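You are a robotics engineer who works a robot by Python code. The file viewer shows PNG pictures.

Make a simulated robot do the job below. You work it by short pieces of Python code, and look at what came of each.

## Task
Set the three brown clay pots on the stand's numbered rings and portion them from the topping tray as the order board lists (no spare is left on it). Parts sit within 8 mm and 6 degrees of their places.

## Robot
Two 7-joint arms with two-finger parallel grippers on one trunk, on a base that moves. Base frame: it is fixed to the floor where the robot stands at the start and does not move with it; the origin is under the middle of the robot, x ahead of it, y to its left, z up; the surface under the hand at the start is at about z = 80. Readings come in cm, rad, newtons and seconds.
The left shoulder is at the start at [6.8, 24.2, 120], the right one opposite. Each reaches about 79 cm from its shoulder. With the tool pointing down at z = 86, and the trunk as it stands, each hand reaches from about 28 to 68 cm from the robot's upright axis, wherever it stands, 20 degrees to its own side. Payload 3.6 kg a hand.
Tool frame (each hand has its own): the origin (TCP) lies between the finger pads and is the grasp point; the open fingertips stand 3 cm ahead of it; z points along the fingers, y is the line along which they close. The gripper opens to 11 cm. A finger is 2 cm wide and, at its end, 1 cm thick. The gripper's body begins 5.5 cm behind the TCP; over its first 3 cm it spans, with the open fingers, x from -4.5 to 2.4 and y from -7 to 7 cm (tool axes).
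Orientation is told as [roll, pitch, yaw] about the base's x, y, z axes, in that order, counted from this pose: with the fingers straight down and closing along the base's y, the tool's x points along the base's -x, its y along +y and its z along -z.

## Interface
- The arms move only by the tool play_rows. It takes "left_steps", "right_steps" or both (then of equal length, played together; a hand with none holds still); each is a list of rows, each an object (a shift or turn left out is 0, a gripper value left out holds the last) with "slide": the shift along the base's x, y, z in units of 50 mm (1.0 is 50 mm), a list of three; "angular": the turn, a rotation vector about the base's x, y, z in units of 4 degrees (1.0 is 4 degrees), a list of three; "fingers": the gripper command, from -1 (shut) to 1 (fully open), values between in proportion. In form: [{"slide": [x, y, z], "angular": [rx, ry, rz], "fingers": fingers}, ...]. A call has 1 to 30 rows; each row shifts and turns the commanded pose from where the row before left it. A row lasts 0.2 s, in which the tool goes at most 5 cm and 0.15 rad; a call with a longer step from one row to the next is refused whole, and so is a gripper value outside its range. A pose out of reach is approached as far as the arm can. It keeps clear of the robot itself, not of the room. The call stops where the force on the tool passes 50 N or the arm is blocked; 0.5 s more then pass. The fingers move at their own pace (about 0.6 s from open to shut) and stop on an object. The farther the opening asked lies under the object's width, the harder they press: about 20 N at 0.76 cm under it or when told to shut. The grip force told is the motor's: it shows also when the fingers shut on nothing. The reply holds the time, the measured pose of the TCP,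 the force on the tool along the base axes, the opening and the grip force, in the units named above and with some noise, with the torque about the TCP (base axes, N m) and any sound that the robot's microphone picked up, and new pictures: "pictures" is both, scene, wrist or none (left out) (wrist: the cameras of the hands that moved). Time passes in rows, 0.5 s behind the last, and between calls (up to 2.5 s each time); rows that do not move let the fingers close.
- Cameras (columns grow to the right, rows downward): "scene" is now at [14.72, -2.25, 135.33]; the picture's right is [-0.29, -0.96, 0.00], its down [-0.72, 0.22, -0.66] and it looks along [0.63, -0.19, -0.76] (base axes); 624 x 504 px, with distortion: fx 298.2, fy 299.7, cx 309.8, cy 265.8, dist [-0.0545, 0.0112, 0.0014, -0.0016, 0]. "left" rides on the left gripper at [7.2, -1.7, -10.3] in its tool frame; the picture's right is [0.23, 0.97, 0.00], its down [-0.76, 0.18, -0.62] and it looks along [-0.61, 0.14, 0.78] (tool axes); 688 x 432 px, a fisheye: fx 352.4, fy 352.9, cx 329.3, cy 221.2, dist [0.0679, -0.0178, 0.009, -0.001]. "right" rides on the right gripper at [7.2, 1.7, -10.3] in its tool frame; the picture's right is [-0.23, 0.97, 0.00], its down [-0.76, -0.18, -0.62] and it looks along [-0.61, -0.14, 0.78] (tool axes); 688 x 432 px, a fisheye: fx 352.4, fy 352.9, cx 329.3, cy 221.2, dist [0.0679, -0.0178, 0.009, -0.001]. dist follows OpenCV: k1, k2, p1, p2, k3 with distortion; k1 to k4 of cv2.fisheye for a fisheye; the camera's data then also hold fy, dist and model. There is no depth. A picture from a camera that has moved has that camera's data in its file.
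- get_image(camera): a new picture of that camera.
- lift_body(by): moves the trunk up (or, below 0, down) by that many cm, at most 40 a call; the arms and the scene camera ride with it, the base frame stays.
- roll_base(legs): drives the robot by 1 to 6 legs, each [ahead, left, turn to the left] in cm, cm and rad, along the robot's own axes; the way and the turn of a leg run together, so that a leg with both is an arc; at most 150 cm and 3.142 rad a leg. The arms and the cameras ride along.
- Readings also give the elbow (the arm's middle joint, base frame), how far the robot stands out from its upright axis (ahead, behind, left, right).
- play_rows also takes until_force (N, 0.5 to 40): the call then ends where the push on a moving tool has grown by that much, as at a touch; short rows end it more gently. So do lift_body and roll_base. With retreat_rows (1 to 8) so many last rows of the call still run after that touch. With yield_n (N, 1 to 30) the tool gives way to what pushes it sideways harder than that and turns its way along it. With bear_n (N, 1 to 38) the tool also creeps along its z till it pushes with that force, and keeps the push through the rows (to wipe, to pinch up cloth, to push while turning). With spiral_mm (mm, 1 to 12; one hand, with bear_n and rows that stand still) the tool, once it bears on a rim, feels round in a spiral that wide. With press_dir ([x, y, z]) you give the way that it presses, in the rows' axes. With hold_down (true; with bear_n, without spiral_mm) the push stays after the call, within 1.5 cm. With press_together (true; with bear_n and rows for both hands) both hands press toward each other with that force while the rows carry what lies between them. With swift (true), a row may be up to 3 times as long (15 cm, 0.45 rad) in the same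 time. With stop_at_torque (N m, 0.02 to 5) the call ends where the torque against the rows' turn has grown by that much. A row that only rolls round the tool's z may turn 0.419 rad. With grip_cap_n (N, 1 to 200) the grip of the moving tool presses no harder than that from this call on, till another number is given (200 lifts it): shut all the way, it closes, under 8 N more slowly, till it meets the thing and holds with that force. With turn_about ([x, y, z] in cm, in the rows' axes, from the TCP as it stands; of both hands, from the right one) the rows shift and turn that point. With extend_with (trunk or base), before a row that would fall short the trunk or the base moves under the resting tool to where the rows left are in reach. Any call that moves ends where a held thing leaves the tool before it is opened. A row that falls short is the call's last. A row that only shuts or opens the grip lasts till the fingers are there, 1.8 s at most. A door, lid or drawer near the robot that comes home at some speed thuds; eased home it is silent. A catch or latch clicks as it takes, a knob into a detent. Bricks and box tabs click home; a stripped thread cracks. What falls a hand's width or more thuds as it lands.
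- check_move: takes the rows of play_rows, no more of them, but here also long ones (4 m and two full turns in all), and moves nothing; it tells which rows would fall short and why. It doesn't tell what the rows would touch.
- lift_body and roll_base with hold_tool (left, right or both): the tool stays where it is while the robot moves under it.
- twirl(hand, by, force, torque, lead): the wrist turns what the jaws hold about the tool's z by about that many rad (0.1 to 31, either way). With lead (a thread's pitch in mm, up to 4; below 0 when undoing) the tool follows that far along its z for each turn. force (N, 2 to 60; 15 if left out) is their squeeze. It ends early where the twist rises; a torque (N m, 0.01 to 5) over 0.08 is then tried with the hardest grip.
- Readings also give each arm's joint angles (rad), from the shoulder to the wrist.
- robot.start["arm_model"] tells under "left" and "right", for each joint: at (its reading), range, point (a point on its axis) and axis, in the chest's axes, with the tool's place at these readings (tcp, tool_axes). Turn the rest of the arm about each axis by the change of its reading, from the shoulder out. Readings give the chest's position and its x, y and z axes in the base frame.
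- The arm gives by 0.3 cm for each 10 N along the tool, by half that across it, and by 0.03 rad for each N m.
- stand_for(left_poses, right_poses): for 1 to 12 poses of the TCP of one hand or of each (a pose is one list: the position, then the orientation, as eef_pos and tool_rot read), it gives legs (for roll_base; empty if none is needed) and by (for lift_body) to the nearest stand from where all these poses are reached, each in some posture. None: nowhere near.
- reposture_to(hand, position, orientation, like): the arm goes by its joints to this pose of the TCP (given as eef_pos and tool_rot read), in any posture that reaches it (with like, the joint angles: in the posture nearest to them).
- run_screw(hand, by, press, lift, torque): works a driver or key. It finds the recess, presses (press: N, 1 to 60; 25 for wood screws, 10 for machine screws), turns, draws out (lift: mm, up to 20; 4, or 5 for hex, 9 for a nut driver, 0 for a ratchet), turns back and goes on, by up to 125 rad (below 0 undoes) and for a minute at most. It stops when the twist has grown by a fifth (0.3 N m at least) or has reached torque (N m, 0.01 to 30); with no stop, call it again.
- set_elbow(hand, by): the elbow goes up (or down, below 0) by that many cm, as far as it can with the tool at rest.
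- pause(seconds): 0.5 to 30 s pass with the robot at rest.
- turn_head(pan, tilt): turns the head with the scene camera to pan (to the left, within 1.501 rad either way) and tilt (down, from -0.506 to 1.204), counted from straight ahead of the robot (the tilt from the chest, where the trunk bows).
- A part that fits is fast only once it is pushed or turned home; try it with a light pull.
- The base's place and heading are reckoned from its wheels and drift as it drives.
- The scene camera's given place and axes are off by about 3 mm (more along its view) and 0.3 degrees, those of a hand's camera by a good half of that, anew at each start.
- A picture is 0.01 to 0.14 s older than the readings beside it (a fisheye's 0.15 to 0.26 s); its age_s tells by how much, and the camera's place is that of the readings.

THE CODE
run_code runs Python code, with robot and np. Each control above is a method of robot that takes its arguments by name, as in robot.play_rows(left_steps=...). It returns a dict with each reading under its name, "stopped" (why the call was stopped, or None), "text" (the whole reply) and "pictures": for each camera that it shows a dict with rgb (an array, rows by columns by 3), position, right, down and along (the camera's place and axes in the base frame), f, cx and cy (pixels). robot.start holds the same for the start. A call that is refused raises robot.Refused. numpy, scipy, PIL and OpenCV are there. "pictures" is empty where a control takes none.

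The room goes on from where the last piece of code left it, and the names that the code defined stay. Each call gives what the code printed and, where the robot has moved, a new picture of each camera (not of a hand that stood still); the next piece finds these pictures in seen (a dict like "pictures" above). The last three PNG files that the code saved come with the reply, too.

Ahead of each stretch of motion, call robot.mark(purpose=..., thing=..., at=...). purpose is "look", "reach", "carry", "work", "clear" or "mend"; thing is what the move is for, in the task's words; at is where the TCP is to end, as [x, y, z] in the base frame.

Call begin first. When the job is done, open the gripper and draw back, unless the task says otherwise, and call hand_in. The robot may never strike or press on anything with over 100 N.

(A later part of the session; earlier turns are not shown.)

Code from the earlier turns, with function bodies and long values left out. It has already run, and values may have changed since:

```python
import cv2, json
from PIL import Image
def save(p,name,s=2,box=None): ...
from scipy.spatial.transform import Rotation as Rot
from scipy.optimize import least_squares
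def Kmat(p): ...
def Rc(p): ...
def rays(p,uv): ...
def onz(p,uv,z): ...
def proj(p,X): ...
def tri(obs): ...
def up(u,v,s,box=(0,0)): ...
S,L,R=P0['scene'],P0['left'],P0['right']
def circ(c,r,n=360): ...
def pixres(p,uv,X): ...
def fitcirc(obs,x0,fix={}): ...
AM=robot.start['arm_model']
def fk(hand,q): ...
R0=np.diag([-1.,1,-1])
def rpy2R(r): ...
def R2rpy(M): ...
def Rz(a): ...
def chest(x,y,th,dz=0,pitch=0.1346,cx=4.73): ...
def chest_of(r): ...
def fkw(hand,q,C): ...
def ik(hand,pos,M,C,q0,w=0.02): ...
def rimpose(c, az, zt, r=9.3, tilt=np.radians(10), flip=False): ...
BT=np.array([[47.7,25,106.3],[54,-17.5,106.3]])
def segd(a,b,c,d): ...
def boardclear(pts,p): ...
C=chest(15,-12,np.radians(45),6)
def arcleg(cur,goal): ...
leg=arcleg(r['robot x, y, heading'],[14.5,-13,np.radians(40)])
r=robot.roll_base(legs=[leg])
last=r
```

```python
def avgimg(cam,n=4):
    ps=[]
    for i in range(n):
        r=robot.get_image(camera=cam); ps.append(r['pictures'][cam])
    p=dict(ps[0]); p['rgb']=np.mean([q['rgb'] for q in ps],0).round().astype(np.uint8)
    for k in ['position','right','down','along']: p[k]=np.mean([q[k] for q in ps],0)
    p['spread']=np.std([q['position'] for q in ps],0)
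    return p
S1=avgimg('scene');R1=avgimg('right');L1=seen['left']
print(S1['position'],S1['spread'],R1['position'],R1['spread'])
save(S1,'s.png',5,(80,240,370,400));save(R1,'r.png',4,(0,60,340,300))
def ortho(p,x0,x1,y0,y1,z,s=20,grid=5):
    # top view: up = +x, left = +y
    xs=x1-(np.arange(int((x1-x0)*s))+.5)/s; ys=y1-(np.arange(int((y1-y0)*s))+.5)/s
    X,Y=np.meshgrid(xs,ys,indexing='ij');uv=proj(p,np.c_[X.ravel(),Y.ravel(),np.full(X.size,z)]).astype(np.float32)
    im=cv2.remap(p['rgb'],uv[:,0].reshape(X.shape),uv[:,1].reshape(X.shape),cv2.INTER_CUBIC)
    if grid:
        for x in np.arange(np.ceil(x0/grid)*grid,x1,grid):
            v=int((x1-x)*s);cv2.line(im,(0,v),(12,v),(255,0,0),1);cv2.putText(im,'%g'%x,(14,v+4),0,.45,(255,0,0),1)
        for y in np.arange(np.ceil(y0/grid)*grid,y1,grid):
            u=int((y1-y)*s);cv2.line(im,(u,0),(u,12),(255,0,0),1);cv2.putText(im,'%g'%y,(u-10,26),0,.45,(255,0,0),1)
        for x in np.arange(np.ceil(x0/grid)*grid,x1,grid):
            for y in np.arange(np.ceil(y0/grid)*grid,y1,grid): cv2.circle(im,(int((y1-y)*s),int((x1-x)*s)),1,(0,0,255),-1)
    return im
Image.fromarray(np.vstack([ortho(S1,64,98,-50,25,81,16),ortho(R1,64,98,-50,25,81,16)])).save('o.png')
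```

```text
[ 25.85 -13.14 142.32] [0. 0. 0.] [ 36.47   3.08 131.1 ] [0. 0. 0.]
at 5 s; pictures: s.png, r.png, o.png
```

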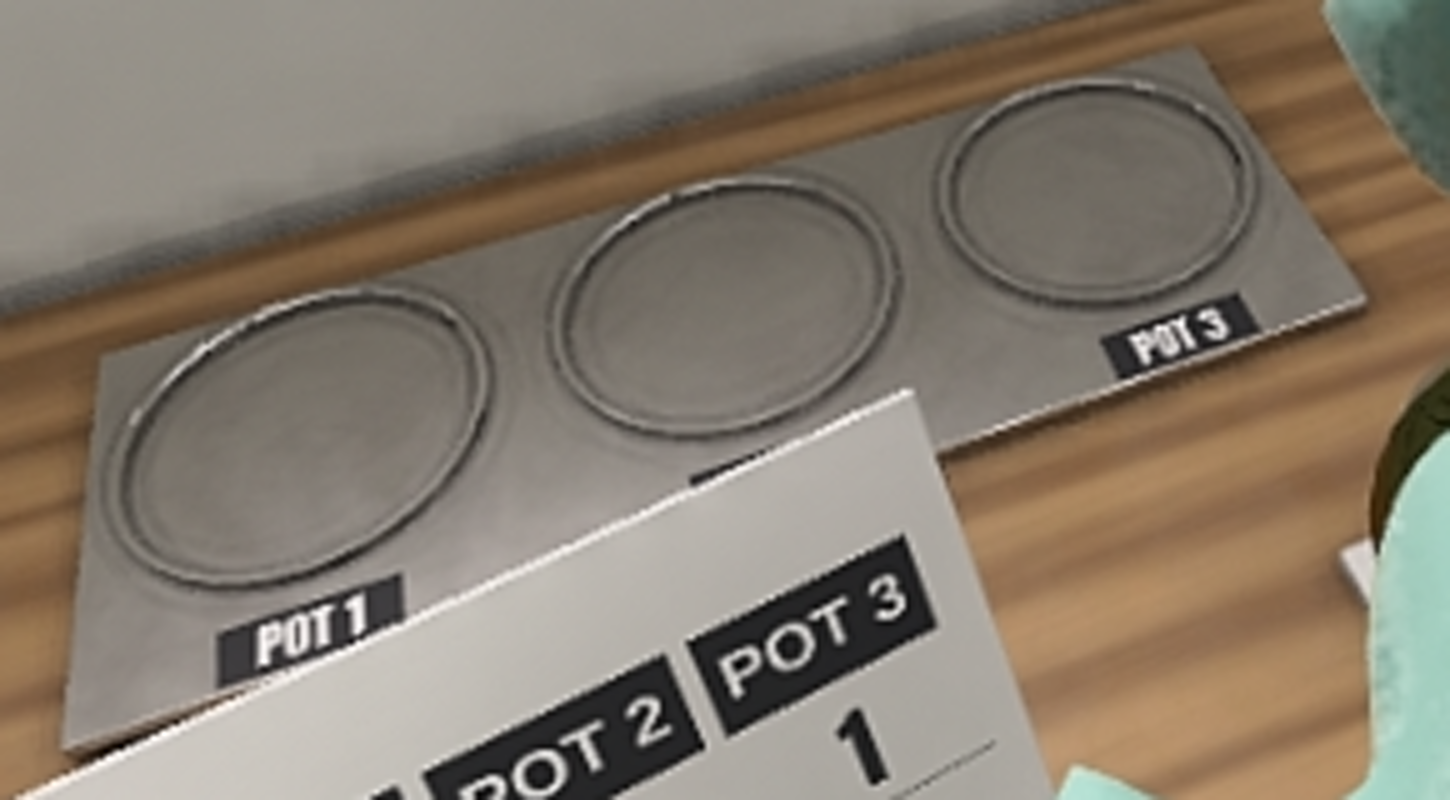

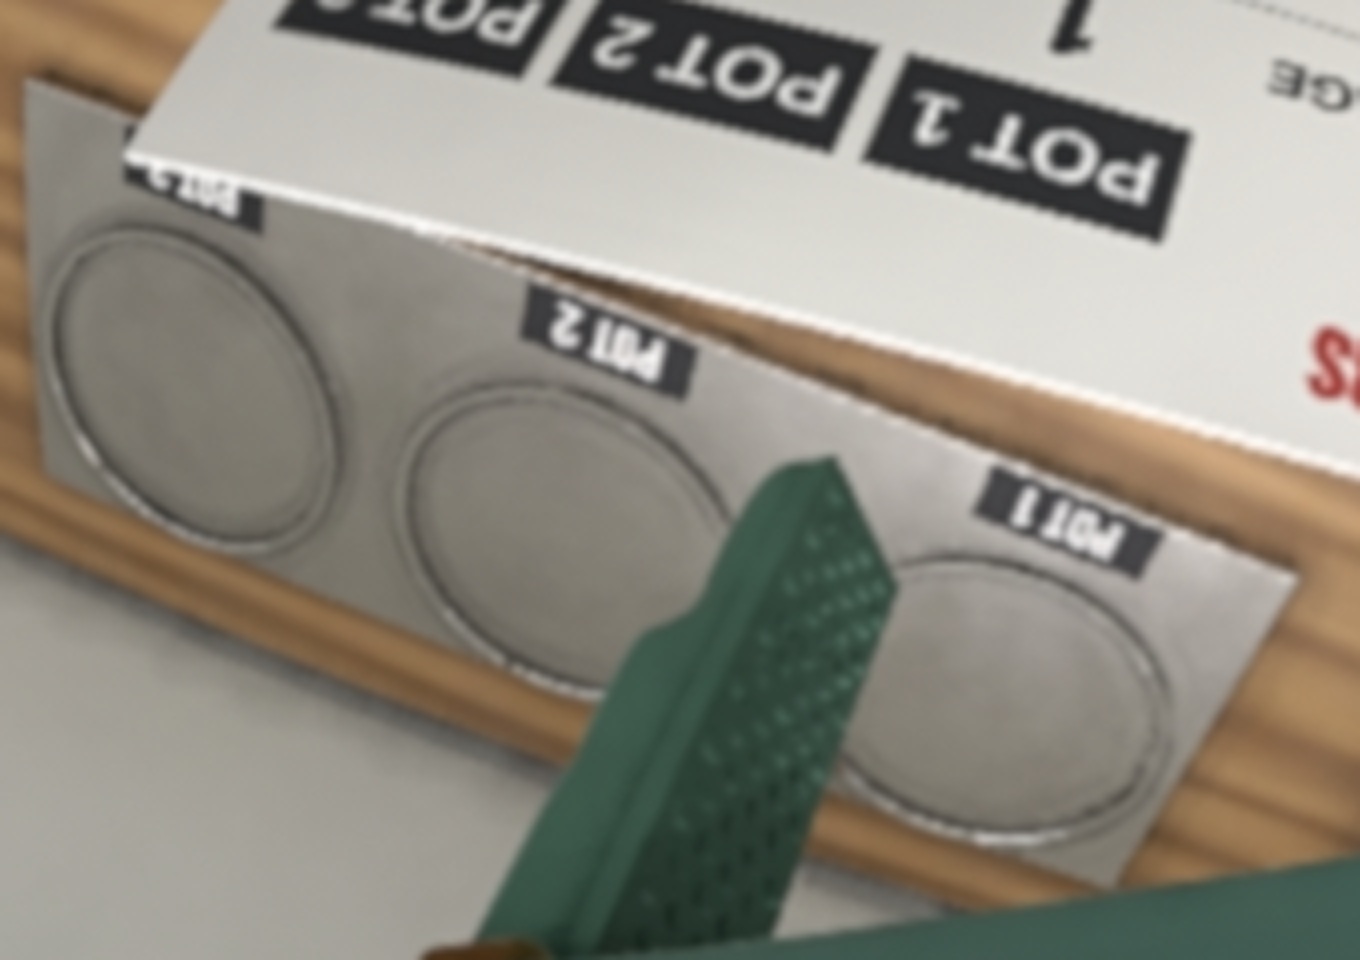

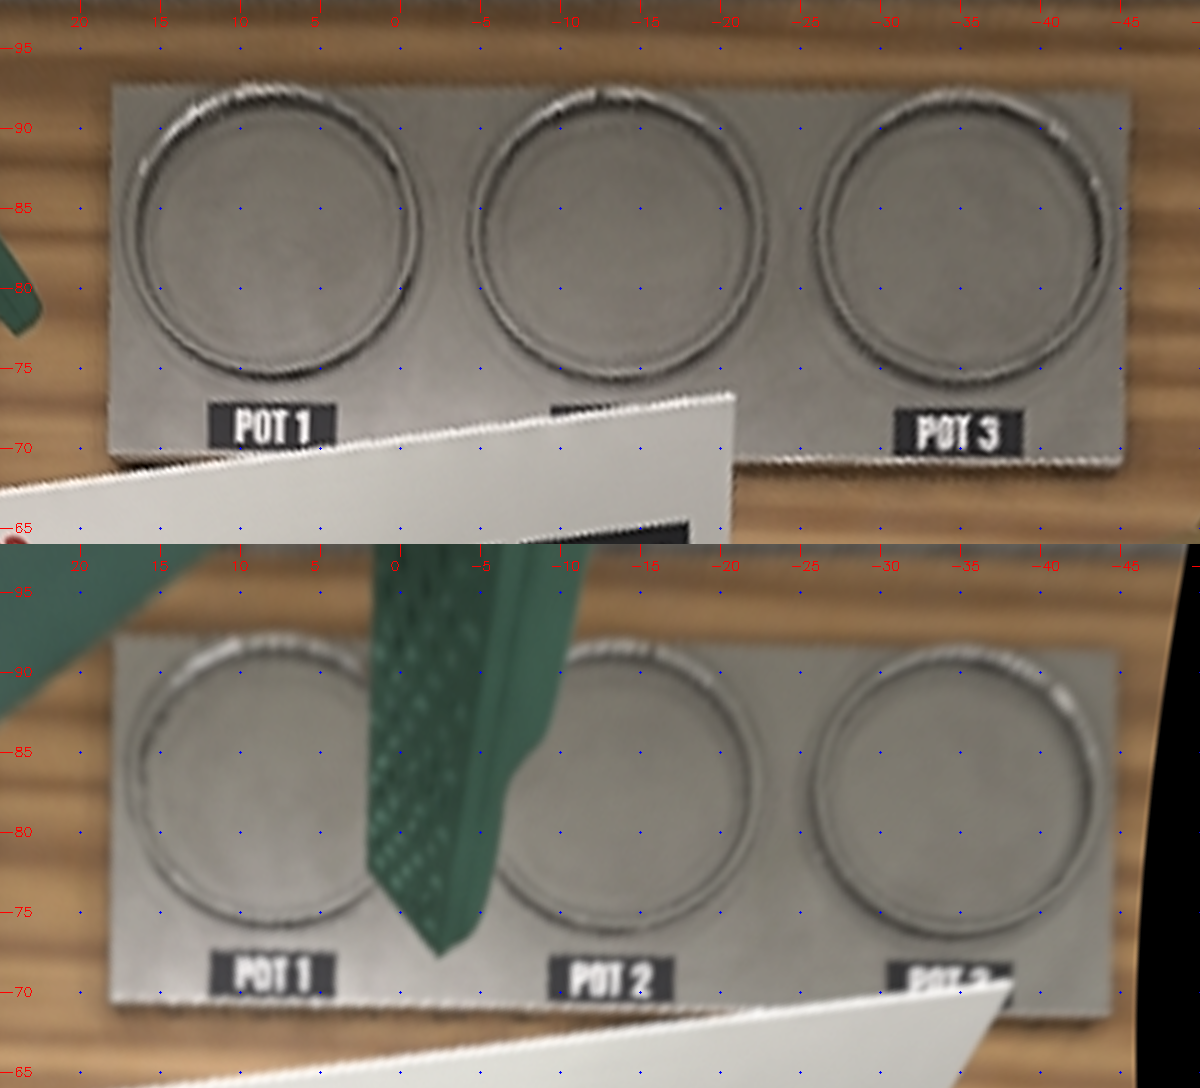

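```python
from scipy.interpolate import PchipInterpolator
from scipy.spatial.transform import Slerp
def pose(r,h='right'): return np.array(r[h+'_eef_pos'],float),rpy2R(r[h+'_tool_rot'])
def yawR(deg,pitch=0,roll=0): return rpy2R(np.radians([roll,pitch,deg]))
def fw(w): return float(np.clip(w/11.04*2-1,-1,1))
def plan(start,wps,v=4.0,w=0.11,acc=3,dec=3,f0=None,f1=None,fspan=(0.1,0.7)):
    """start=(p,M); wps=[(p,M),..]; v cm a row, w rad a row; returns rows and poses"""
    P=np.array([start[0]]+[np.array(x[0],float) for x in wps]);Ms=[start[1]]
    for x in wps: Ms.append(Ms[-1] if x[1] is None else x[1])
    rv=[np.zeros(3)]
    RR=Rot.from_matrix(np.array(Ms))
    seg=np.maximum(np.maximum(np.linalg.norm(np.diff(P,axis=0),axis=1)/v,(RR[1:]*RR[:-1].inv()).magnitude()/w),1e-3)
    s=np.r_[0,np.cumsum(seg)];sp=PchipInterpolator(s,P);sl=Slerp(s,RR)
    u=np.linspace(0,s[-1],600);Pu=sp(u);Ru=sl(np.clip(u,0,s[-1]))
    c=np.r_[0,np.cumsum(np.maximum(np.maximum(np.linalg.norm(np.diff(Pu,axis=0),axis=1)/v,(Ru[1:]*Ru[:-1].inv()).magnitude()/w),1e-9))]
    n=1
    while True:
        k=np.arange(1,n+1);prof=np.minimum(1,np.minimum(k/(acc+.0),(n+1-k)/(dec+.0)))
        if prof.sum()>=c[-1]: break
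        n+=1
    t=np.clip(np.interp(np.r_[0,np.cumsum(prof)]/prof.sum()*c[-1],c,u),0,s[-1]);Pt=sp(t);Rt=sl(t);rows=[]
    for i in range(n):
        row={'slide':[float(a) for a in (Pt[i+1]-Pt[i])/5],'angular':[float(a) for a in (Rt[i+1]*Rt[i].inv()).as_rotvec()/np.radians(4)]}
        if f1 is not None:
            a=np.clip(((i+1)/n-fspan[0])/(fspan[1]-fspan[0]),0,1)
            if f0 is None:
                if a>0: row['fingers']=float(f1)
            else: row['fingers']=float(f0+(f1-f0)*a)
        rows.append(row)
    return rows,[(Pt[i],Rt[i].as_matrix()) for i in range(n+1)]
def simul(poses,r,h='right',show=3):
    C=chest_of(r);q=np.array(r[h+'_joint angles'])
    for i,(p,M) in enumerate(poses):
        q,e=ik(h,p,M,C,q);pp,_,pts=fkw(h,q,C)
        if i%show==0 or i==len(poses)-1: print(i,p,'e',round(e,1),q,'elb',pts[3],'clr',round(boardclear(pts,pp),1))
def brief(r,h='right'):
    print('t',r['clock'],'stop',r['stopped'],'pos',np.array(r[h+'_eef_pos']),'rpy',np.degrees(r[h+'_tool_rot']),'F',r[h+'_contact_force'],'T',r[h+'_torque'],'w',r[h+'_width'],'g',r[h+'_gripper_force'],'\n   q',r[h+'_joint angles'],'elb',r[h+'_elbow'],'chest',r['chest position'])
    for l in r['text'].split('\n'):
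        if not any(l.startswith(k) for k in ['clock','left_','right_','trunk','robot x','stands','chest','head']): print('   >',l)
pg,Mg=rimpose((45.7,-49.5),np.radians(-110),109)
wp=[((55,-3,117),yawR(25)),((65,-20,113),yawR(10)),((63,-40,110.5),yawR(-3)),((54,-54,109.5),yawR(-13,0,5)),(pg,Mg)]
rows,ps=plan(pose(last),wp,f0=1,f1=fw(5.5));print(len(rows))
print(robot.check_move(right_steps=rows)['text'])
simul(ps,last)
```

```text
24
right hand would fall short: row 20, 21, 22, 23, 24 (row 20: joint 2 at its end (1 is at the shoulder); short by 1.6 cm and 0.017 rad; another posture of the arm reaches the last pose; with extend_with the robot looks for a place from which the rows are in reach)
0 [ 43.27   6.39 120.88] e 0.0 [ 2.37  0.31 -1.86  1.94  2.66 -1.57  1.91] elb [ 56.21 -18.93 145.47] clr 16.2
3 [ 49.52   2.18 118.89] e 0.0 [ 2.36  0.51 -1.96  2.03  2.58 -1.57  1.91] elb [ 59.2  -24.5  143.61] clr 12.7
6 [ 57.5   -5.87 116.14] e 0.0 [ 2.38  0.85 -2.11  2.13  2.47 -1.64  1.9 ] elb [ 61.15 -34.21 139.79] clr 11.1
9 [ 63.96 -15.3  113.87] e 0.0 [ 2.44  1.21 -2.24  2.15  2.4  -1.81  1.85] elb [ 59.64 -43.9  134.14] clr 12.7
12 [ 64.73 -26.69 112.  ] e 0.0 [ 2.51  1.68 -2.19  2.23  2.47 -2.27  1.99] elb [ 53.62 -52.52 124.09] clr 15.2
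15 [ 63.32 -38.22 110.66] e 0.0 [ 2.3   2.06 -1.84  2.24  2.62 -2.64  2.01] elb [ 44.41 -56.83 118.07] clr 23.1
18 [ 58.91 -48.89 109.87] e 0.0 [ 2.2   2.39 -1.6   2.18  2.71 -2.8   1.85] elb [ 34.47 -57.96 115.32] clr 30.5
21 [ 50.01 -56.19 109.28] e 5.0 [ 2.06  2.54 -1.44  2.02  2.82 -2.83  1.71] elb [ 28.88 -58.23 117.17] clr 30.5
24 [ 42.52 -58.24 109.  ] e 11.9 [ 1.96  2.54 -1.42  1.85  2.83 -2.8   1.6 ] elb [ 28.28 -58.7  119.35] clr 30.5
at 5 s; pictures: scene
```

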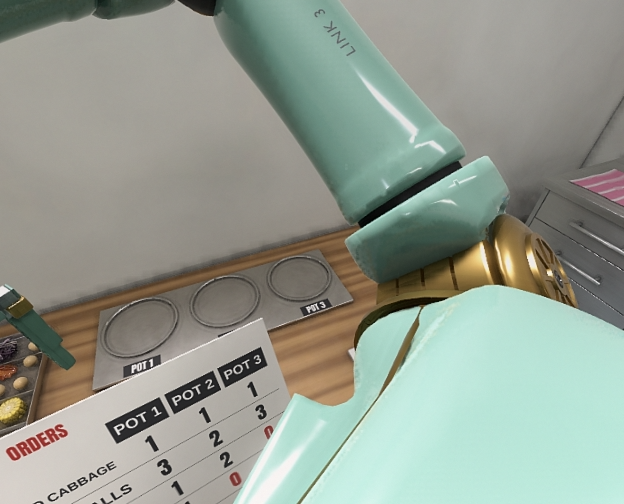

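```python
rng=np.random.default_rng(0)
def allik(h,p,M,C,n=60):
    rg=np.array(AM[h]['range']);out=[]
    for i in range(n):
        q0=rng.uniform(rg[:,0]+.1,rg[:,1]-.1);q,e=ik(h,p,M,C,q0,w=1e-3)
        if e<0.1:
            _,_,pts=fkw(h,q,C);out.append((np.minimum(q-rg[:,0],rg[:,1]-q).min(),q,pts[3]))
    return out
import time
C=chest_of(last);t0=time.time()
for n,c,az,z in [('top',(45.7,-49.5),-110,97),('bot',(45.7,-49.5),-155,85),('r1',(83,8),-135,87)]:
    p,M=rimpose(c,np.radians(az),z);print(n,p)
    for m,q,e in sorted(allik('right',p,M,C,50),key=lambda a:(a[1][5]>0,a[1][0])):
        if m>0.12: print('  ',round(m,2),q,e)
print(time.time()-t0)
```

```text
top [ 42.52 -58.24  97.  ]
   0.43 [-0.43  2.05 -1.83  2.09 -1.48 -1.04 -1.82] [ 55.87 -47.76 136.77]
   0.23 [ 0.5   2.33 -2.21  2.09 -2.54 -0.41 -1.35] [ 41.25 -53.39 143.54]
   0.21 [ 0.54  2.35 -2.21  2.09 -2.63 -0.39 -1.27] [ 40.47 -53.59 143.58]
   0.37 [ 0.99  0.85  2.19  2.09 -0.34 -2.37 -1.14] [ 59.9  -39.27 112.94]
   0.43 [ 1.22  0.94  2.13  2.09 -0.64 -2.07 -1.38] [ 61.32 -40.45 117.77]
   0.43 [ 1.68  1.06  1.92  2.09 -0.98 -1.68 -1.62] [ 61.45 -42.79 125.26]
   0.43 [ 2.27  1.12  1.58  2.09 -1.27 -1.3  -1.77] [ 59.06 -45.61 132.38]
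   0.41 [ 2.56  1.11  1.4   2.09 -1.41 -1.13 -1.81] [ 57.15 -46.99 135.29]
   0.43 [-0.62  2.03 -1.72  2.09  1.12  1.15  0.71] [ 57.37 -46.84 135.  ]
   0.43 [-0.12  2.11 -1.99  2.09  1.03  0.84  0.88] [ 52.56 -49.45 139.62]
   0.32 [ 0.32  2.25 -2.17  2.09  0.73  0.53  1.24] [ 45.39 -52.19 142.88]
   0.29 [ 0.38  2.27 -2.18  2.09  0.65  0.49  1.33] [ 44.14 -52.58 143.16]
   0.2 [ 0.57  2.37 -2.21  2.09  0.2   0.38  1.77] [ 39.59 -53.81 143.6 ]
   0.13 [ 0.69  2.44 -2.22  2.09 -0.22  0.37  2.15] [ 36.35 -54.52 143.39]
   0.19 [0.82 0.76 2.22 2.09 0.88 2.68 0.05] [ 58.07 -38.56 109.34]
   0.42 [1.15 0.92 2.15 2.09 1.08 2.15 0.32] [ 61.03 -40.09 116.42]
   0.43 [1.27 0.96 2.11 2.09 1.11 2.03 0.38] [ 61.45 -40.68 118.59]
   0.43 [1.4  1.   2.05 2.09 1.13 1.89 0.43] [ 61.68 -41.41 121.07]
   0.43 [1.45 1.02 2.03 2.09 1.13 1.85 0.44] [ 61.7  -41.66 121.88]
   0.43 [2.03 1.11 1.72 2.09 1.15 1.44 0.59] [ 60.26 -44.49 129.77]
   0.43 [2.31 1.12 1.55 2.09 1.14 1.28 0.66] [ 58.83 -45.79 132.79]
bot [ 37.27 -53.43  85.  ]
   0.29 [-0.86  1.65 -1.26  2.12 -0.8  -1.1  -1.66] [ 53.51 -52.68 125.23]
   0.39 [-0.33  1.65 -1.76  2.12 -0.82 -1.05 -1.7 ] [ 52.74 -53.32 125.95]
   0.39 [-0.15  1.66 -1.93  2.12 -0.83 -1.04 -1.72] [ 52.44 -53.54 126.21]
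   0.39 [ 0.1   1.67 -2.16  2.12 -0.84 -1.01 -1.74] [ 51.94 -53.91 126.62]
   0.28 [ 1.84  1.46  2.29  2.12 -0.78 -1.16 -1.62] [ 54.34 -51.92 124.37]
   0.39 [ 1.97  1.47  2.17  2.12 -0.79 -1.14 -1.63] [ 54.06 -52.19 124.67]
   0.39 [ 2.52  1.49  1.66  2.12 -0.81 -1.08 -1.68] [ 53.17 -52.97 125.56]
   0.21 [ 2.76  1.49  1.43  2.12 -0.82 -1.06 -1.7 ] [ 52.82 -53.25 125.88]
   0.31 [-0.85  1.65 -1.27  2.12  1.74  1.1   0.88] [ 53.5  -52.69 125.25]
   0.39 [-0.29  1.65 -1.79  2.12  1.75  1.05  0.87] [ 52.68 -53.36 126.01]
   0.39 [-0.26  1.65 -1.83  2.12  1.75  1.05  0.87] [ 52.61 -53.41 126.06]
   0.39 [ 0.11  1.67 -2.17  2.12  1.76  1.01  0.86] [ 51.91 -53.93 126.65]
   0.12 [ 0.41  1.7  -2.44  2.12  1.77  0.95  0.85] [ 50.98 -54.55 127.35]
   0.34 [1.91 1.47 2.23 2.12 1.73 1.15 0.89] [ 54.19 -52.07 124.54]
   0.24 [2.73 1.49 1.46 2.12 1.75 1.06 0.87] [ 52.87 -53.21 125.84]
r1 [76.42  1.42 87.  ]
   0.41 [ 0.7   0.01  0.13  1.18  0.62 -1.98  2.  ] [ 49.76 -16.22 102.26]
   0.35 [ 0.71 -0.05  0.23  1.18  0.52 -1.98  1.93] [ 48.91 -14.82 102.46]
   0.66 [ 0.72  0.26 -0.27  1.18  0.98 -1.92  2.23] [ 53.79 -21.4  103.24]
   0.71 [ 0.76  0.35 -0.44  1.18  1.1  -1.85  2.3 ] [ 55.49 -23.05 104.39]
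   0.16 [ 0.79 -0.24  0.55  1.18  0.17 -1.89  1.68] [ 46.76 -10.35 104.24]
   0.16 [ 0.79 -0.24  0.57  1.18  0.15 -1.88  1.67] [ 46.7  -10.19 104.34]
   0.62 [ 0.89  0.51 -0.81  1.18  1.31 -1.68  2.39] [ 58.8  -25.4  107.79]
   0.59 [ 1.42  0.62 -1.86  1.18  1.75 -1.11  2.41] [ 63.78 -24.54 118.87]
   0.59 [ 1.48  0.61 -1.97  1.18  1.8  -1.05  2.4 ] [ 63.94 -23.95 120.  ]
   0.44 [ 1.55  0.57 -2.13  1.18  1.88 -0.95  2.37] [ 64.05 -22.92 121.6 ]
   0.36 [ 0.7   0.04  0.08  1.18  2.51  1.98 -2.42] [ 50.2  -16.89 102.22]
   0.14 [ 0.95  0.56 -0.95  1.18 -2.72  1.6  -1.69] [ 59.83 -25.86 109.23]
   0.39 [ 1.09  0.62 -1.25  1.18 -2.47  1.44 -1.54] [ 61.64 -26.18 112.39]
   0.48 [ 1.53  0.58 -2.08  1.18 -1.81  0.98 -1.28] [ 64.04 -23.25 121.14]
   0.46 [ 1.54  0.58 -2.11  1.18 -1.79  0.97 -1.28] [ 64.04 -23.09 121.37]
   0.42 [ 1.56  0.57 -2.15  1.18 -1.75  0.94 -1.27] [ 64.05 -22.77 121.82]
224.12358021736145
at 5 s; pictures: none, as the robot has not moved
```

```python
AMn={h:dict(p=np.array(AM[h]['point']),a=np.array(AM[h]['axis'])/np.linalg.norm(AM[h]['axis'],axis=1)[:,None],at=np.array(AM[h]['at']),tcp=np.array(AM[h]['tcp']),T=np.array(AM[h]['tool_axes']).T,rg=np.array(AM[h]['range'])) for h in AM}
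for h in AMn:
    AMn[h]['K']=[np.array([[0,-a[2],a[1]],[a[2],0,-a[0]],[-a[1],a[0],0]]) for a in AMn[h]['a']];AMn[h]['K2']=[k@k for k in AMn[h]['K']]
I3=np.eye(3)
def fkj(h,q,C):
    m=AMn[h];Rm=C[1];t=C[0];pts=np.empty((7,3));ax=np.empty((7,3));d=q-m['at'];s=np.sin(d);c=1-np.cos(d)
    for i in range(7):
        pts[i]=Rm@m['p'][i]+t;ax[i]=Rm@m['a'][i]
        Rm=Rm@(I3+s[i]*m['K'][i]+c[i]*m['K2'][i]);t=pts[i]-Rm@m['p'][i]
    return Rm@m['tcp']+t,Rm@m['T'],pts,ax
def fkw(h,q,C): return fkj(h,np.array(q,float),C)[:3]
def ik(h,pos,M,C,q0,w=None,it=25,cen=0.0):
    q=np.array(q0,float);rg=AMn[h]['rg'];lo=rg[:,0]+.02;hi=rg[:,1]-.02
    for k in range(it):
        p,Mq,pts,ax=fkj(h,q,C);er=cv2.Rodrigues(M@Mq.T)[0].ravel();e=np.r_[pos-p,30*er];n=np.linalg.norm(e)
        if n<0.03: break
        J=np.vstack([np.cross(ax,p-pts).T,30*ax.T])
        W=np.clip(np.minimum(q-lo,hi-q)/0.4,0.02,1);JW=J*W
        dq=JW.T@np.linalg.solve(JW@J.T+np.eye(6)*(0.3+0.02*n*n),e)
        m=np.abs(dq).max()
        q=np.clip(q+dq*min(1,0.4/m),lo,hi)
    return q,n
def simul(poses,r,h='right',show=3,q=None,C=None):
    C=C or chest_of(r);q=np.array(r[h+'_joint angles'] if q is None else q);mx=0
    for i,(p,M) in enumerate(poses):
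        q0=q;q,e=ik(h,p,M,C,q);pp,_,pts=fkw(h,q,C);mx=max(mx,np.abs(q-q0).max() if i else 0)
        if i%show==0 or i==len(poses)-1: print(i,p,'e',round(e,1),q,'elb',pts[3],'clr',round(boardclear(pts,pp),1),'dq',round(mx,2));mx=0
    return q
t0=time.time()
g=rimpose((45.7,-49.5),np.radians(-110),96);r1=rimpose((83,8),np.radians(-135),86)
rows,ps=plan(g,[(g[0]+[0,0,5],None),((58,-55,100),yawR(-30,0,10)),((74,-38,95),r1[1]),(r1[0]+[0,0,6],None),r1])
for q in [[0.32,2.25,-2.17,2.09,0.73,0.53,1.24],[0.3,2.25,-2.17,2.09,-2.2,-0.53,-1.55],[-0.43,2.05,-1.83,2.09,-1.48,-1.04,-1.82],[1.68,1.06,1.92,2.09,1.15,1.65,0.5]]:
    simul(ps,last,q=q);print()
print(time.time()-t0)
```

```text
0 [ 42.52 -58.24  96.  ] e 0.0 [ 0.36  2.22 -2.18  2.08  0.75  0.5   1.23] elb [ 45.26 -52.8  142.09] clr 30.5 dq 0
3 [ 45.15 -57.83 100.87] e 0.0 [ 0.13  2.33 -2.02  2.12  0.67  0.64  1.37] elb [ 47.29 -48.78 145.66] clr 30.5 dq 0.11
6 [ 56.83 -55.39 100.12] e 0.0 [-0.18  2.31 -1.57  2.    0.7   0.66  1.78] elb [ 53.11 -44.81 144.37] clr 30.5 dq 0.16
9 [ 66.77 -49.26  97.98] e 0.0 [-0.48  2.34 -1.14  1.88  0.77  0.6   2.19] elb [ 57.84 -40.06 142.17] clr 30.5 dq 0.14
12 [ 73.53 -39.89  95.32] e 0.0 [-0.75  2.46 -0.77  1.8   0.88  0.5   2.55] elb [ 61.27 -33.58 139.78] clr 29.5 dq 0.13
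15 [ 74.99 -28.1   94.25] e 1.2 [-0.83  2.55 -0.46  1.83  0.79  0.29  2.98] elb [ 61.93 -29.51 139.32] clr 23.1 dq 0.19
18 [ 75.71 -16.16  93.87] e 8.0 [-0.92  2.55 -0.22  1.83  1.07  0.14  2.98] elb [ 62.86 -28.06 137.14] clr 18.9 dq 0.11
21 [76.23 -4.21 93.34] e 1.2 [-1.13  2.55  0.47  1.49  2.13 -0.68  2.25] elb [ 63.96 -25.07 132.75] clr 21.7 dq 1.14
24 [76.42  1.42 87.33] e 13.8 [-1.13  2.55  0.52  1.37  2.09 -0.6   2.3 ] elb [ 63.93 -24.96 132.84] clr 24.2 dq 0.1
25 [76.42  1.42 86.  ] e 14.9 [-1.13  2.55  0.5   1.38  2.07 -0.56  2.31] elb [ 63.94 -25.   132.81] clr 24.0 dq 0.04

0 [ 42.52 -58.24  96.  ] e 0.0 [ 0.38  2.24 -2.19  2.08 -2.18 -0.48 -1.63] elb [ 44.67 -52.98 142.23] clr 30.5 dq 0
3 [ 45.15 -57.83 100.87] e 0.0 [ 0.17  2.35 -2.03  2.12 -2.2  -0.61 -1.41] elb [ 46.51 -49.08 145.88] clr 30.5 dq 0.13
6 [ 56.83 -55.39 100.12] e 0.0 [-0.11  2.31 -1.58  2.   -2.19 -0.62 -0.97] elb [ 52.09 -45.63 144.68] clr 30.5 dq 0.15
9 [ 66.77 -49.26  97.98] e 0.0 [-0.4   2.32 -1.15  1.88 -2.19 -0.54 -0.58] elb [ 56.9  -41.45 142.5 ] clr 30.5 dq 0.15
12 [ 73.53 -39.89  95.32] e 0.0 [-0.69  2.41 -0.75  1.8  -2.16 -0.44 -0.25] elb [ 60.74 -35.32 140.09] clr 29.8 dq 0.14
15 [ 74.99 -28.1   94.25] e 0.0 [-0.81  2.55 -0.44  1.83 -2.37 -0.25  0.12] elb [ 61.72 -29.61 139.74] clr 22.9 dq 0.23
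18 [ 75.71 -16.16  93.87] e 7.0 [-0.92  2.55 -0.18  1.75 -2.84 -0.21  0.83] elb [ 62.81 -27.97 137.25] clr 20.3 dq 0.49
21 [76.23 -4.21 93.34] e 14.8 [-1.04  2.55 -0.01  1.6  -2.84 -0.24  1.04] elb [ 63.69 -26.73 134.43] clr 20.8 dq 0.09
24 [76.42  1.42 87.33] e 17.7 [-1.13  2.55  0.11  1.47 -2.84 -0.16  0.99] elb [ 64.15 -25.99 132.27] clr 21.2 dq 0.06
25 [76.42  1.42 86.  ] e 18.0 [-1.13  2.55  0.12  1.47 -2.84 -0.14  0.96] elb [ 64.15 -25.95 132.28] clr 21.3 dq 0.03

0 [ 42.52 -58.24  96.  ] e 0.0 [-0.43  2.03 -1.81  2.08 -1.47 -1.02 -1.84] elb [ 55.74 -48.23 136.16] clr 30.5 dq 0
3 [ 45.15 -57.83 100.87] e 0.0 [-0.46  2.19 -1.82  2.12 -1.57 -1.08 -1.62] elb [ 56.53 -44.69 139.96] clr 30.5 dq 0.14
6 [ 56.83 -55.39 100.12] e 0.0 [-0.56  2.33 -1.47  2.   -1.68 -0.95 -1.16] elb [ 58.35 -40.23 141.25] clr 30.4 dq 0.16
9 [ 66.77 -49.26  97.98] e 0.0 [-0.71  2.42 -1.13  1.88 -1.73 -0.81 -0.76] elb [ 60.5  -35.77 140.33] clr 29.9 dq 0.15
12 [ 73.53 -39.89  95.32] e 0.0 [-0.84  2.53 -0.8   1.8  -1.79 -0.62 -0.42] elb [ 62.03 -30.79 138.95] clr 28.9 dq 0.12
15 [ 74.99 -28.1   94.25] e 0.0 [-0.81  2.55 -0.44  1.83 -2.37 -0.25  0.12] elb [ 61.72 -29.61 139.74] clr 22.9 dq 0.3
18 [ 75.71 -16.16  93.87] e 7.0 [-0.92  2.55 -0.18  1.75 -2.84 -0.21  0.83] elb [ 62.81 -27.97 137.25] clr 20.3 dq 0.49
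21 [76.23 -4.21 93.34] e 14.8 [-1.04  2.55 -0.01  1.6  -2.84 -0.24  1.04] elb [ 63.69 -26.73 134.43] clr 20.8 dq 0.09
24 [76.42  1.42 87.33] e 17.7 [-1.13  2.55  0.11  1.47 -2.84 -0.16  0.99] elb [ 64.15 -25.99 132.27] clr 21.2 dq 0.06
25 [76.42  1.42 86.  ] e 18.0 [-1.13  2.55  0.12  1.47 -2.84 -0.14  0.96] elb [ 64.15 -25.95 132.28] clr 21.3 dq 0.03

0 [ 42.52 -58.24  96.  ] e 0.0 [1.68 1.08 1.96 2.08 1.18 1.63 0.52] elb [ 61.29 -43.09 125.17] clr 27.3 dq 0
3 [ 45.15 -57.83 100.87] e 0.0 [1.71 0.96 1.77 2.12 1.03 1.82 0.58] elb [ 62.72 -39.97 126.32] clr 26.7 dq 0.11
6 [ 56.83 -55.39 100.12] e 0.0 [1.63 0.69 1.81 1.99 1.1  1.88 1.03] elb [ 64.71 -31.57 124.74] clr 22.9 dq 0.15
9 [ 66.77 -49.26  97.98] e 0.0 [1.51 0.41 1.82 1.88 1.23 1.92 1.51] elb [ 64.07 -23.34 121.27] clr 17.8 dq 0.16
12 [ 73.53 -39.89  95.32] e 0.0 [1.4  0.13 1.77 1.8  1.4  1.9  1.99] elb [ 60.81 -15.54 117.72] clr 12.9 dq 0.16
15 [ 74.99 -28.1   94.25] e 0.0 [ 1.37 -0.18  1.71  1.83  1.49  1.82  2.33] elb [ 55.08  -7.75 116.82] clr 10.8 dq 0.13
18 [ 75.71 -16.16  93.87] e 0.0 [ 1.56 -0.38  1.88  1.74  1.49  1.47  2.73] elb [ 51.    -2.82 122.12] clr 13.9 dq 0.28
21 [76.23 -4.21 93.34] e 5.0 [ 1.69 -0.38  2.08  1.52  1.38  1.19  2.98] elb [ 51.01  -2.53 125.55] clr 16.2 dq 0.23
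24 [76.42  1.42 87.33] e 9.2 [ 1.55 -0.38  2.09  1.31  1.48  1.07  2.98] elb [ 50.72  -2.75 121.39] clr 12.1 dq 0.08
25 [76.42  1.42 86.  ] e 9.3 [ 1.53 -0.38  2.11  1.29  1.5   1.03  2.98] elb [ 50.62  -2.8  120.8 ] clr 11.3 dq 0.04

0.4362349510192871
at 5 s; pictures: none, as the robot has not moved
```

```python
def longrows(start,wps):
    rows=[];p,M=start
    for p2,M2 in wps:
        M2=M if M2 is None else M2;p2=np.array(p2,float)
        rows.append({'slide':[float(a) for a in (p2-p)/5],'angular':[float(a) for a in Rot.from_matrix(M2@M.T).as_rotvec()/np.radians(4)]});p,M=p2,M2
    return rows
rad=np.radians
SC=np.array([45.7,-49.5]);RC={1:(83,7.8),2:(82.7,-13.4),3:(82.4,-34.7)}
def seq(off,flip,turn=1):
    wp=[((55,-3,117),yawR(40)),((65,-20,113),yawR(40 if not flip else 20))]
    for k,(ear,z) in enumerate([(25,96),(3,90.5),(-20,85)]):
        az=ear+off;g=rimpose(SC,rad(az),z,flip=flip);az2=180+off if turn>0 else off-180
        pl=rimpose(RC[k+1],rad(az2),85.5,flip=flip);mid=rimpose((72,-40),rad((az+az2)/2),max(z+4,96),flip=flip)
        if k: wp+=[(mid[0]+[0,0,8],mid[1])]
        wp+=[(g[0]+[0,0,9],g[1]),g,(g[0]+[0,0,4],g[1]),mid,(pl[0]+[0,0,7],pl[1]),pl,(pl[0]+[0,0,10],pl[1])]
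    return wp
for name,a in dict(A=(-35,False),B=(35,True)).items():
    wp=seq(*a);print(name)
    for i,(p,M) in enumerate(wp[:17]): print('  ',i+1,p,np.degrees(R2rpy(M)))
    for n in (9,17):
        try: print(robot.check_move(right_steps=longrows(pose(last),wp[:n]))['text'])
        except Exception as e: print(e)
    rows,ps=plan(pose(last),wp);simul(ps,last,show=6)
```

```text
6 11.46 97.66] e 3.3 [ 1.49 -0.14 -2.51  0.05  2.84 -1.73 -2.53] elb [ 52.88  -5.07 118.51] clr 12.2 dq 0.47
60 [ 76.38  -8.69 102.35] e 11.0 [ 1.52  0.15 -2.25  0.05  2.84 -2.12 -2.04] elb [ 58.87 -11.1  120.05] clr 14.7 dq 0.1
66 [ 77.12 -30.82 103.99] e 13.4 [ 1.53  0.63 -2.1   0.05  2.84 -2.26 -1.81] elb [ 64.25 -24.78 121.07] clr 18.2 dq 0.09
72 [ 69.41 -43.87 103.47] e 16.3 [ 1.42  0.98 -1.88  0.05  2.84 -2.37 -1.43] elb [ 63.57 -35.7  120.65] clr 22.6 dq 0.07
78 [ 55.82 -53.2  101.24] e 20.3 [ 0.65  1.33 -1.03  0.05  2.84 -2.39 -1.18] elb [ 57.31 -47.5  118.48] clr 27.3 dq 0.23
84 [ 53.61 -54.41  94.57] e 19.1 [ 0.2   1.21 -0.7   0.05  2.84 -2.14 -1.16] elb [ 54.31 -48.45 113.64] clr 26.9 dq 0.21
90 [ 63.4  -47.72  95.68] e 17.6 [ 0.97  1.06 -1.54  0.05  2.8  -2.13 -1.46] elb [ 60.45 -40.03 114.84] clr 22.5 dq 0.17
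96 [ 76.05 -35.53  95.99] e 12.6 [ 1.3   0.72 -1.92  0.05  2.7  -2.03 -1.78] elb [ 63.31 -28.15 116.29] clr 16.4 dq 0.11
102 [ 76.7  -23.72  95.79] e 13.1 [ 1.36  0.44 -2.    0.05  2.61 -1.95 -2.17] elb [ 61.96 -19.67 116.28] clr 12.5 dq 0.07
108 [ 75.47 -11.31  94.39] e 12.5 [ 1.37  0.17 -2.04  0.05  2.49 -1.82 -2.61] elb [ 58.21 -12.14 115.84] clr 10.7 dq 0.09
114 [75.08 -8.07 87.14] e 10.3 [ 1.26  0.11 -1.28  0.05  1.59 -1.5  -2.98] elb [ 56.6  -10.59 114.74] clr 9.2 dq 0.47
120 [ 75.61 -10.8   99.37] e 13.0 [ 1.5   0.17 -1.15  0.05  1.63 -1.95 -2.55] elb [ 59.27 -11.03 122.43] clr 16.8 dq 0.12
126 [ 77.46 -21.76 102.92] e 13.2 [ 1.57  0.42 -1.07  0.05  1.69 -2.15 -2.04] elb [ 63.03 -18.02 124.73] clr 19.1 dq 0.1
132 [ 78.58 -33.45 104.  ] e 11.8 [ 1.58  0.7  -1.01  0.05  1.72 -2.23 -1.63] elb [ 64.82 -26.54 125.66] clr 21.8 dq 0.07
138 [ 69.73 -44.61 102.67] e 15.4 [ 1.45  1.02 -0.88  0.05  1.83 -2.34 -1.21] elb [ 63.74 -36.71 124.12] clr 24.6 dq 0.08
144 [ 55.16 -54.67  98.45] e 19.0 [ 0.37  1.31 -0.36  0.05  2.41 -2.28 -1.05] elb [ 56.33 -48.53 118.13] clr 27.7 dq 0.29
150 [ 51.03 -57.12  85.25] e 15.4 [-0.06  1.03 -0.23  0.05  2.54 -1.8  -1.07] elb [ 50.48 -48.88 109.29] clr 26.9 dq 0.25
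156 [ 57.52 -52.01  93.09] e 18.0 [ 0.54  1.16 -0.51  0.05  2.25 -2.07 -1.19] elb [ 57.58 -45.22 114.83] clr 25.4 dq 0.2
162 [ 72.37 -39.79  95.5 ] e 13.8 [ 1.27  0.85 -0.88  0.05  1.8  -2.07 -1.36] elb [ 63.94 -32.1  119.34] clr 20.2 dq 0.2
168 [ 78.52 -32.95  95.99] e 11.3 [ 1.38  0.66 -0.98  0.05  1.66 -1.96 -1.87] elb [ 64.26 -25.79 120.49] clr 18.1 dq 0.1
174 [ 76.98 -30.77  95.49] e 13.7 [ 1.37  0.59 -1.01  0.05  1.6  -1.87 -2.48] elb [ 63.88 -23.86 119.75] clr 16.9 dq 0.11
180 [ 75.09 -29.52  93.82] e 16.0 [ 1.3   0.58 -1.01  0.05  1.57 -1.78 -2.98] elb [ 63.41 -23.6  117.95] clr 15.4 dq 0.12
186 [ 74.78 -29.37  91.47] e 0.0 [ 0.71  1.44 -1.06  1.81  1.58 -1.43 -2.56] elb [ 56.69 -49.18 121.56] clr 21.0 dq 1.77
188 [ 74.78 -29.37  95.5 ] e 0.0 [ 0.77  1.5  -1.02  1.87  1.68 -1.53 -2.54] elb [ 56.26 -49.95 123.28] clr 21.7 dq 0.06
B
   1 (55, -3, 117) [ 0.  0. 40.]
   2 (65, -20, 113) [ 0.  0. 20.]
   3 [ 50.35 -41.45 105.  ] [-10.   0. -30.]
   4 [ 50.35 -41.45  96.  ] [-10.   0. -30.]
   5 [ 50.35 -41.45 100.  ] [-10.   0. -30.]
   6 [ 65.14 -33.72 100.  ] [-10.    0.   47.5]
   7 [75.38  2.47 92.5 ] [-10.   0. 125.]
   8 [75.38  2.47 85.5 ] [-10.   0. 125.]
   9 [75.38  2.47 95.5 ] [-10.   0. 125.]
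   10 [ 66.47 -32.52 104.  ] [-10.    0.   36.5]
   11 [ 53.03 -43.77  99.5 ] [-10.   0. -52.]
   12 [ 53.03 -43.77  90.5 ] [-10.   0. -52.]
   13 [ 53.03 -43.77  94.5 ] [-10.   0. -52.]
   14 [ 66.47 -32.52  96.  ] [-10.    0.   36.5]
   15 [ 75.08 -18.73  92.5 ] [-10.   0. 125.]
   16 [ 75.08 -18.73  85.5 ] [-10.   0. 125.]
   17 [ 75.08 -18.73  95.5 ] [-10.   0. 125.]
right hand would fall short: row 3, 4, 5, 6 (row 3: joint 4 at its end (1 is at the shoulder); short by 12.2 cm and 0.401 rad; another posture of the arm reaches the last pose; with extend_with the robot looks for a place from which the rows are in reach)
right hand would fall short: row 3, 4, 5, 6 (row 3: joint 4 at its end (1 is at the shoulder); short by 12.2 cm and 0.401 rad; another posture of the arm reaches the last pose; with extend_with the robot looks for a place from which the rows are in reach)
0 [ 43.27   6.39 120.88] e 0.0 [ 2.37  0.31 -1.86  1.94  2.66 -1.57  1.91] elb [ 56.2  -18.93 145.47] clr 16.2 dq 0
6 [ 57.76  -6.28 116.1 ] e 0.0 [ 2.33  0.88 -2.06  2.14  2.47 -1.69  1.69] elb [ 61.58 -34.76 138.63] clr 11.2 dq 0.12
12 [ 62.81 -26.59 111.47] e 0.0 [ 2.55  1.68 -2.25  2.3   2.5  -2.32  2.06] elb [ 53.72 -52.43 123.97] clr 13.7 dq 0.22
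18 [ 50.42 -41.38 105.56] e 4.8 [ 2.09  2.44 -1.83  2.49  2.62 -2.77  2.57] elb [ 32.14 -58.22 116.09] clr 25.9 dq 0.24
24 [ 51.56 -41.03 100.  ] e 3.5 [ 2.21  2.52 -2.13  2.49  2.17 -2.64  2.13] elb [ 31.19 -56.54 112.18] clr 23.7 dq 0.43
30 [ 60.03 -37.34 100.  ] e 0.0 [ 2.55  2.34 -2.35  2.42  2.17 -2.77  1.63] elb [ 39.87 -54.05 109.  ] clr 19.3 dq 0.1
36 [ 67.48 -29.09  99.78] e 0.0 [ 2.44  1.76 -2.55  2.22  1.75 -1.84  0.74] elb [ 52.   -53.43 121.35] clr 16.4 dq 0.54
42 [73.46 -6.72 96.97] e 0.0 [ 2.07  0.73 -2.54  1.72  1.88 -0.98  0.12] elb [ 63.98 -29.1  133.53] clr 18.9 dq 0.22
48 [75.38  2.47 85.51] e 0.0 [ 1.67  0.39 -2.5   1.16  2.1  -0.72 -0.65] elb [ 63.01 -18.04 124.17] clr 16.9 dq 0.17
54 [74.51 -2.1  99.3 ] e 0.0 [ 2.08  0.59 -2.54  1.58  2.06 -0.97 -0.06] elb [ 63.39 -24.96 134.94] clr 21.0 dq 0.16
60 [ 70.28 -21.25 103.15] e 0.0 [ 2.39  1.31 -2.55  2.1   1.87 -1.55  0.74] elb [ 59.02 -46.22 130.6 ] clr 15.9 dq 0.16
66 [ 65.22 -34.22 103.97] e 0.0 [ 2.67  2.05 -2.43  2.28  2.25 -2.63  1.61] elb [ 47.66 -53.85 114.15] clr 19.4 dq 0.24
72 [ 57.94 -40.61 102.95] e 0.0 [ 2.26  2.26 -2.06  2.42  2.31 -2.64  2.13] elb [ 38.71 -57.32 114.79] clr 22.6 dq 0.11
78 [ 53.09 -43.74  99.97] e 0.0 [ 2.14  2.47 -2.03  2.43  2.2  -2.51  2.52] elb [ 31.83 -57.53 114.29] clr 25.3 dq 0.07
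84 [ 53.66 -43.31  95.03] e 0.0 [ 2.26  2.53 -2.24  2.37  1.91 -2.43  2.23] elb [ 31.19 -55.83 110.83] clr 24.1 dq 0.24
90 [ 59.85 -38.57  95.84] e 0.0 [ 2.57  2.42 -2.44  2.31  1.99 -2.68  1.87] elb [ 38.29 -53.07 107.15] clr 19.8 dq 0.07
96 [ 66.53 -32.45  96.  ] e 5.3 [ 2.95  2.44 -2.55  2.19  1.96 -2.84  1.33] elb [ 43.9  -47.73 103.56] clr 20.4 dq 0.12
102 [ 71.37 -25.29  95.51] e 0.0 [ 2.18  1.43 -2.55  2.02  1.61 -1.33  0.43] elb [ 57.87 -48.27 126.99] clr 16.9 dq 0.99
108 [ 74.8  -19.27  93.58] e 0.0 [ 2.05  1.17 -2.54  1.82  1.66 -0.98 -0.33] elb [ 61.74 -41.89 129.06] clr 18.7 dq 0.14
114 [ 75.08 -18.73  94.89] e 0.0 [ 2.09  1.18 -2.54  1.82  1.73 -0.99 -0.61] elb [ 61.52 -42.26 129.46] clr 19.4 dq 0.14
120 [ 73.69 -21.52 100.86] e 0.0 [ 2.31  1.31 -2.55  1.97  1.79 -1.37  0.18] elb [ 59.26 -46.03 129.91] clr 18.9 dq 0.14
126 [ 70.46 -27.59 103.53] e 0.0 [ 2.51  1.59 -2.55  2.11  1.92 -1.86  0.94] elb [ 55.12 -51.25 125.24] clr 18.5 dq 0.13
132 [ 66.58 -33.62 103.85] e 0.0 [ 2.69  1.96 -2.5   2.2   2.23 -2.54  1.82] elb [ 49.67 -53.52 116.18] clr 19.8 dq 0.17
138 [ 60.14 -41.18 101.59] e 0.0 [ 2.35  2.24 -2.15  2.29  2.31 -2.66  2.35] elb [ 40.17 -56.58 113.74] clr 23.6 dq 0.14
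144 [ 55.08 -46.67  96.32] e 0.0 [ 2.29  2.54 -2.11  2.24  2.1  -2.54  2.59] elb [ 31.42 -55.69 110.55] clr 28.4 dq 0.06
150 [ 54.8  -46.92  89.99] e 0.0 [ 2.25  2.54 -2.28  2.12  1.74 -2.14  2.38] elb [ 30.84 -55.84 110.92] clr 28.6 dq 0.19
156 [ 59.22 -40.71  94.15] e 0.0 [ 2.5   2.42 -2.4   2.23  1.95 -2.55  2.23] elb [ 37.31 -53.97 108.15] clr 22.1 dq 0.09
162 [ 65.81 -32.92  95.84] e 0.0 [ 2.31  1.77 -2.55  2.14  1.77 -1.83  1.61] elb [ 51.25 -53.96 121.33] clr 17.7 dq 0.35
168 [ 69.87 -32.42  95.92] e 0.0 [ 2.31  1.73 -2.55  2.06  1.66 -1.66  0.85] elb [ 52.19 -53.42 122.13] clr 19.7 dq 0.14
174 [ 73.09 -36.73  95.09] e 0.0 [ 2.48  1.97 -2.54  1.93  1.6  -1.68 -0.12] elb [ 47.78 -54.83 116.66] clr 25.3 dq 0.17
180 [ 74.76 -39.97  92.91] e 0.0 [ 2.6   2.1  -2.53  1.75  1.64 -1.67 -1.05] elb [ 45.88 -54.21 112.99] clr 29.6 dq 0.17
186 [ 74.78 -40.03  95.5 ] e 0.0 [ 2.89  2.31 -2.44  1.77  1.69 -2.13 -1.05] elb [ 45.37 -50.32 106.88] clr 28.0 dq 0.2
at 5 s; pictures: scene
```

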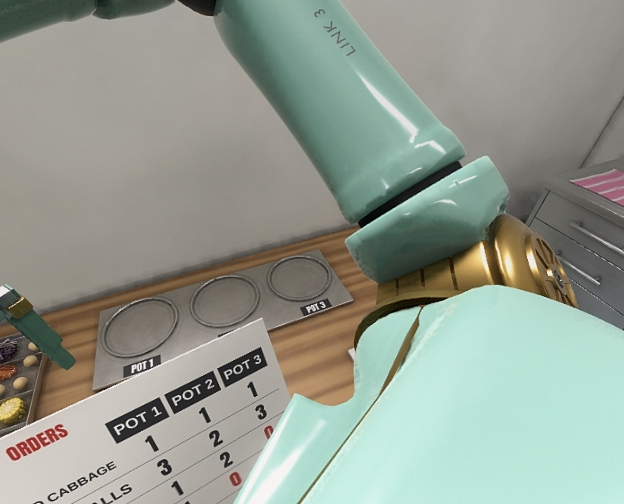

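```python
a=ortho(S,46,98,24,62,82,16);b=ortho(L,46,98,24,62,82,16)
Image.fromarray(np.hstack([a,b])).save('o.png')
a=ortho(S1,46,98,24,62,82,16);b=ortho(R1,46,98,24,62,82,16)
Image.fromarray(np.hstack([a,b])).save('o2.png')
save(S,'s.png',7,(0,205,140,390))
r0=robot.start
for h in ['left','right']:
    p,M,_=fkw(h,last[h+'_joint angles'],chest(0,0,0,0,0,0));
    print(ik(h,p,M,chest(0,0,0,0,0,0),r0[h+'_joint angles']),last[h+'_joint angles'])
```

```text
(array([ 1.8 ,  1.31, -1.26,  2.19,  2.84, -2.47,  1.91]), np.float64(0.016267306616911538)) [1.95, 1.319, -1.419, 2.194, 2.801, -2.395, 1.838]
(array([ 2.25,  0.33, -1.74,  1.94,  2.63, -1.7 ,  2.04]), np.float64(0.00020917067788453375)) [2.374, 0.307, -1.864, 1.941, 2.665, -1.569, 1.909]
at 5 s; pictures: o.png, o2.png, s.png
```

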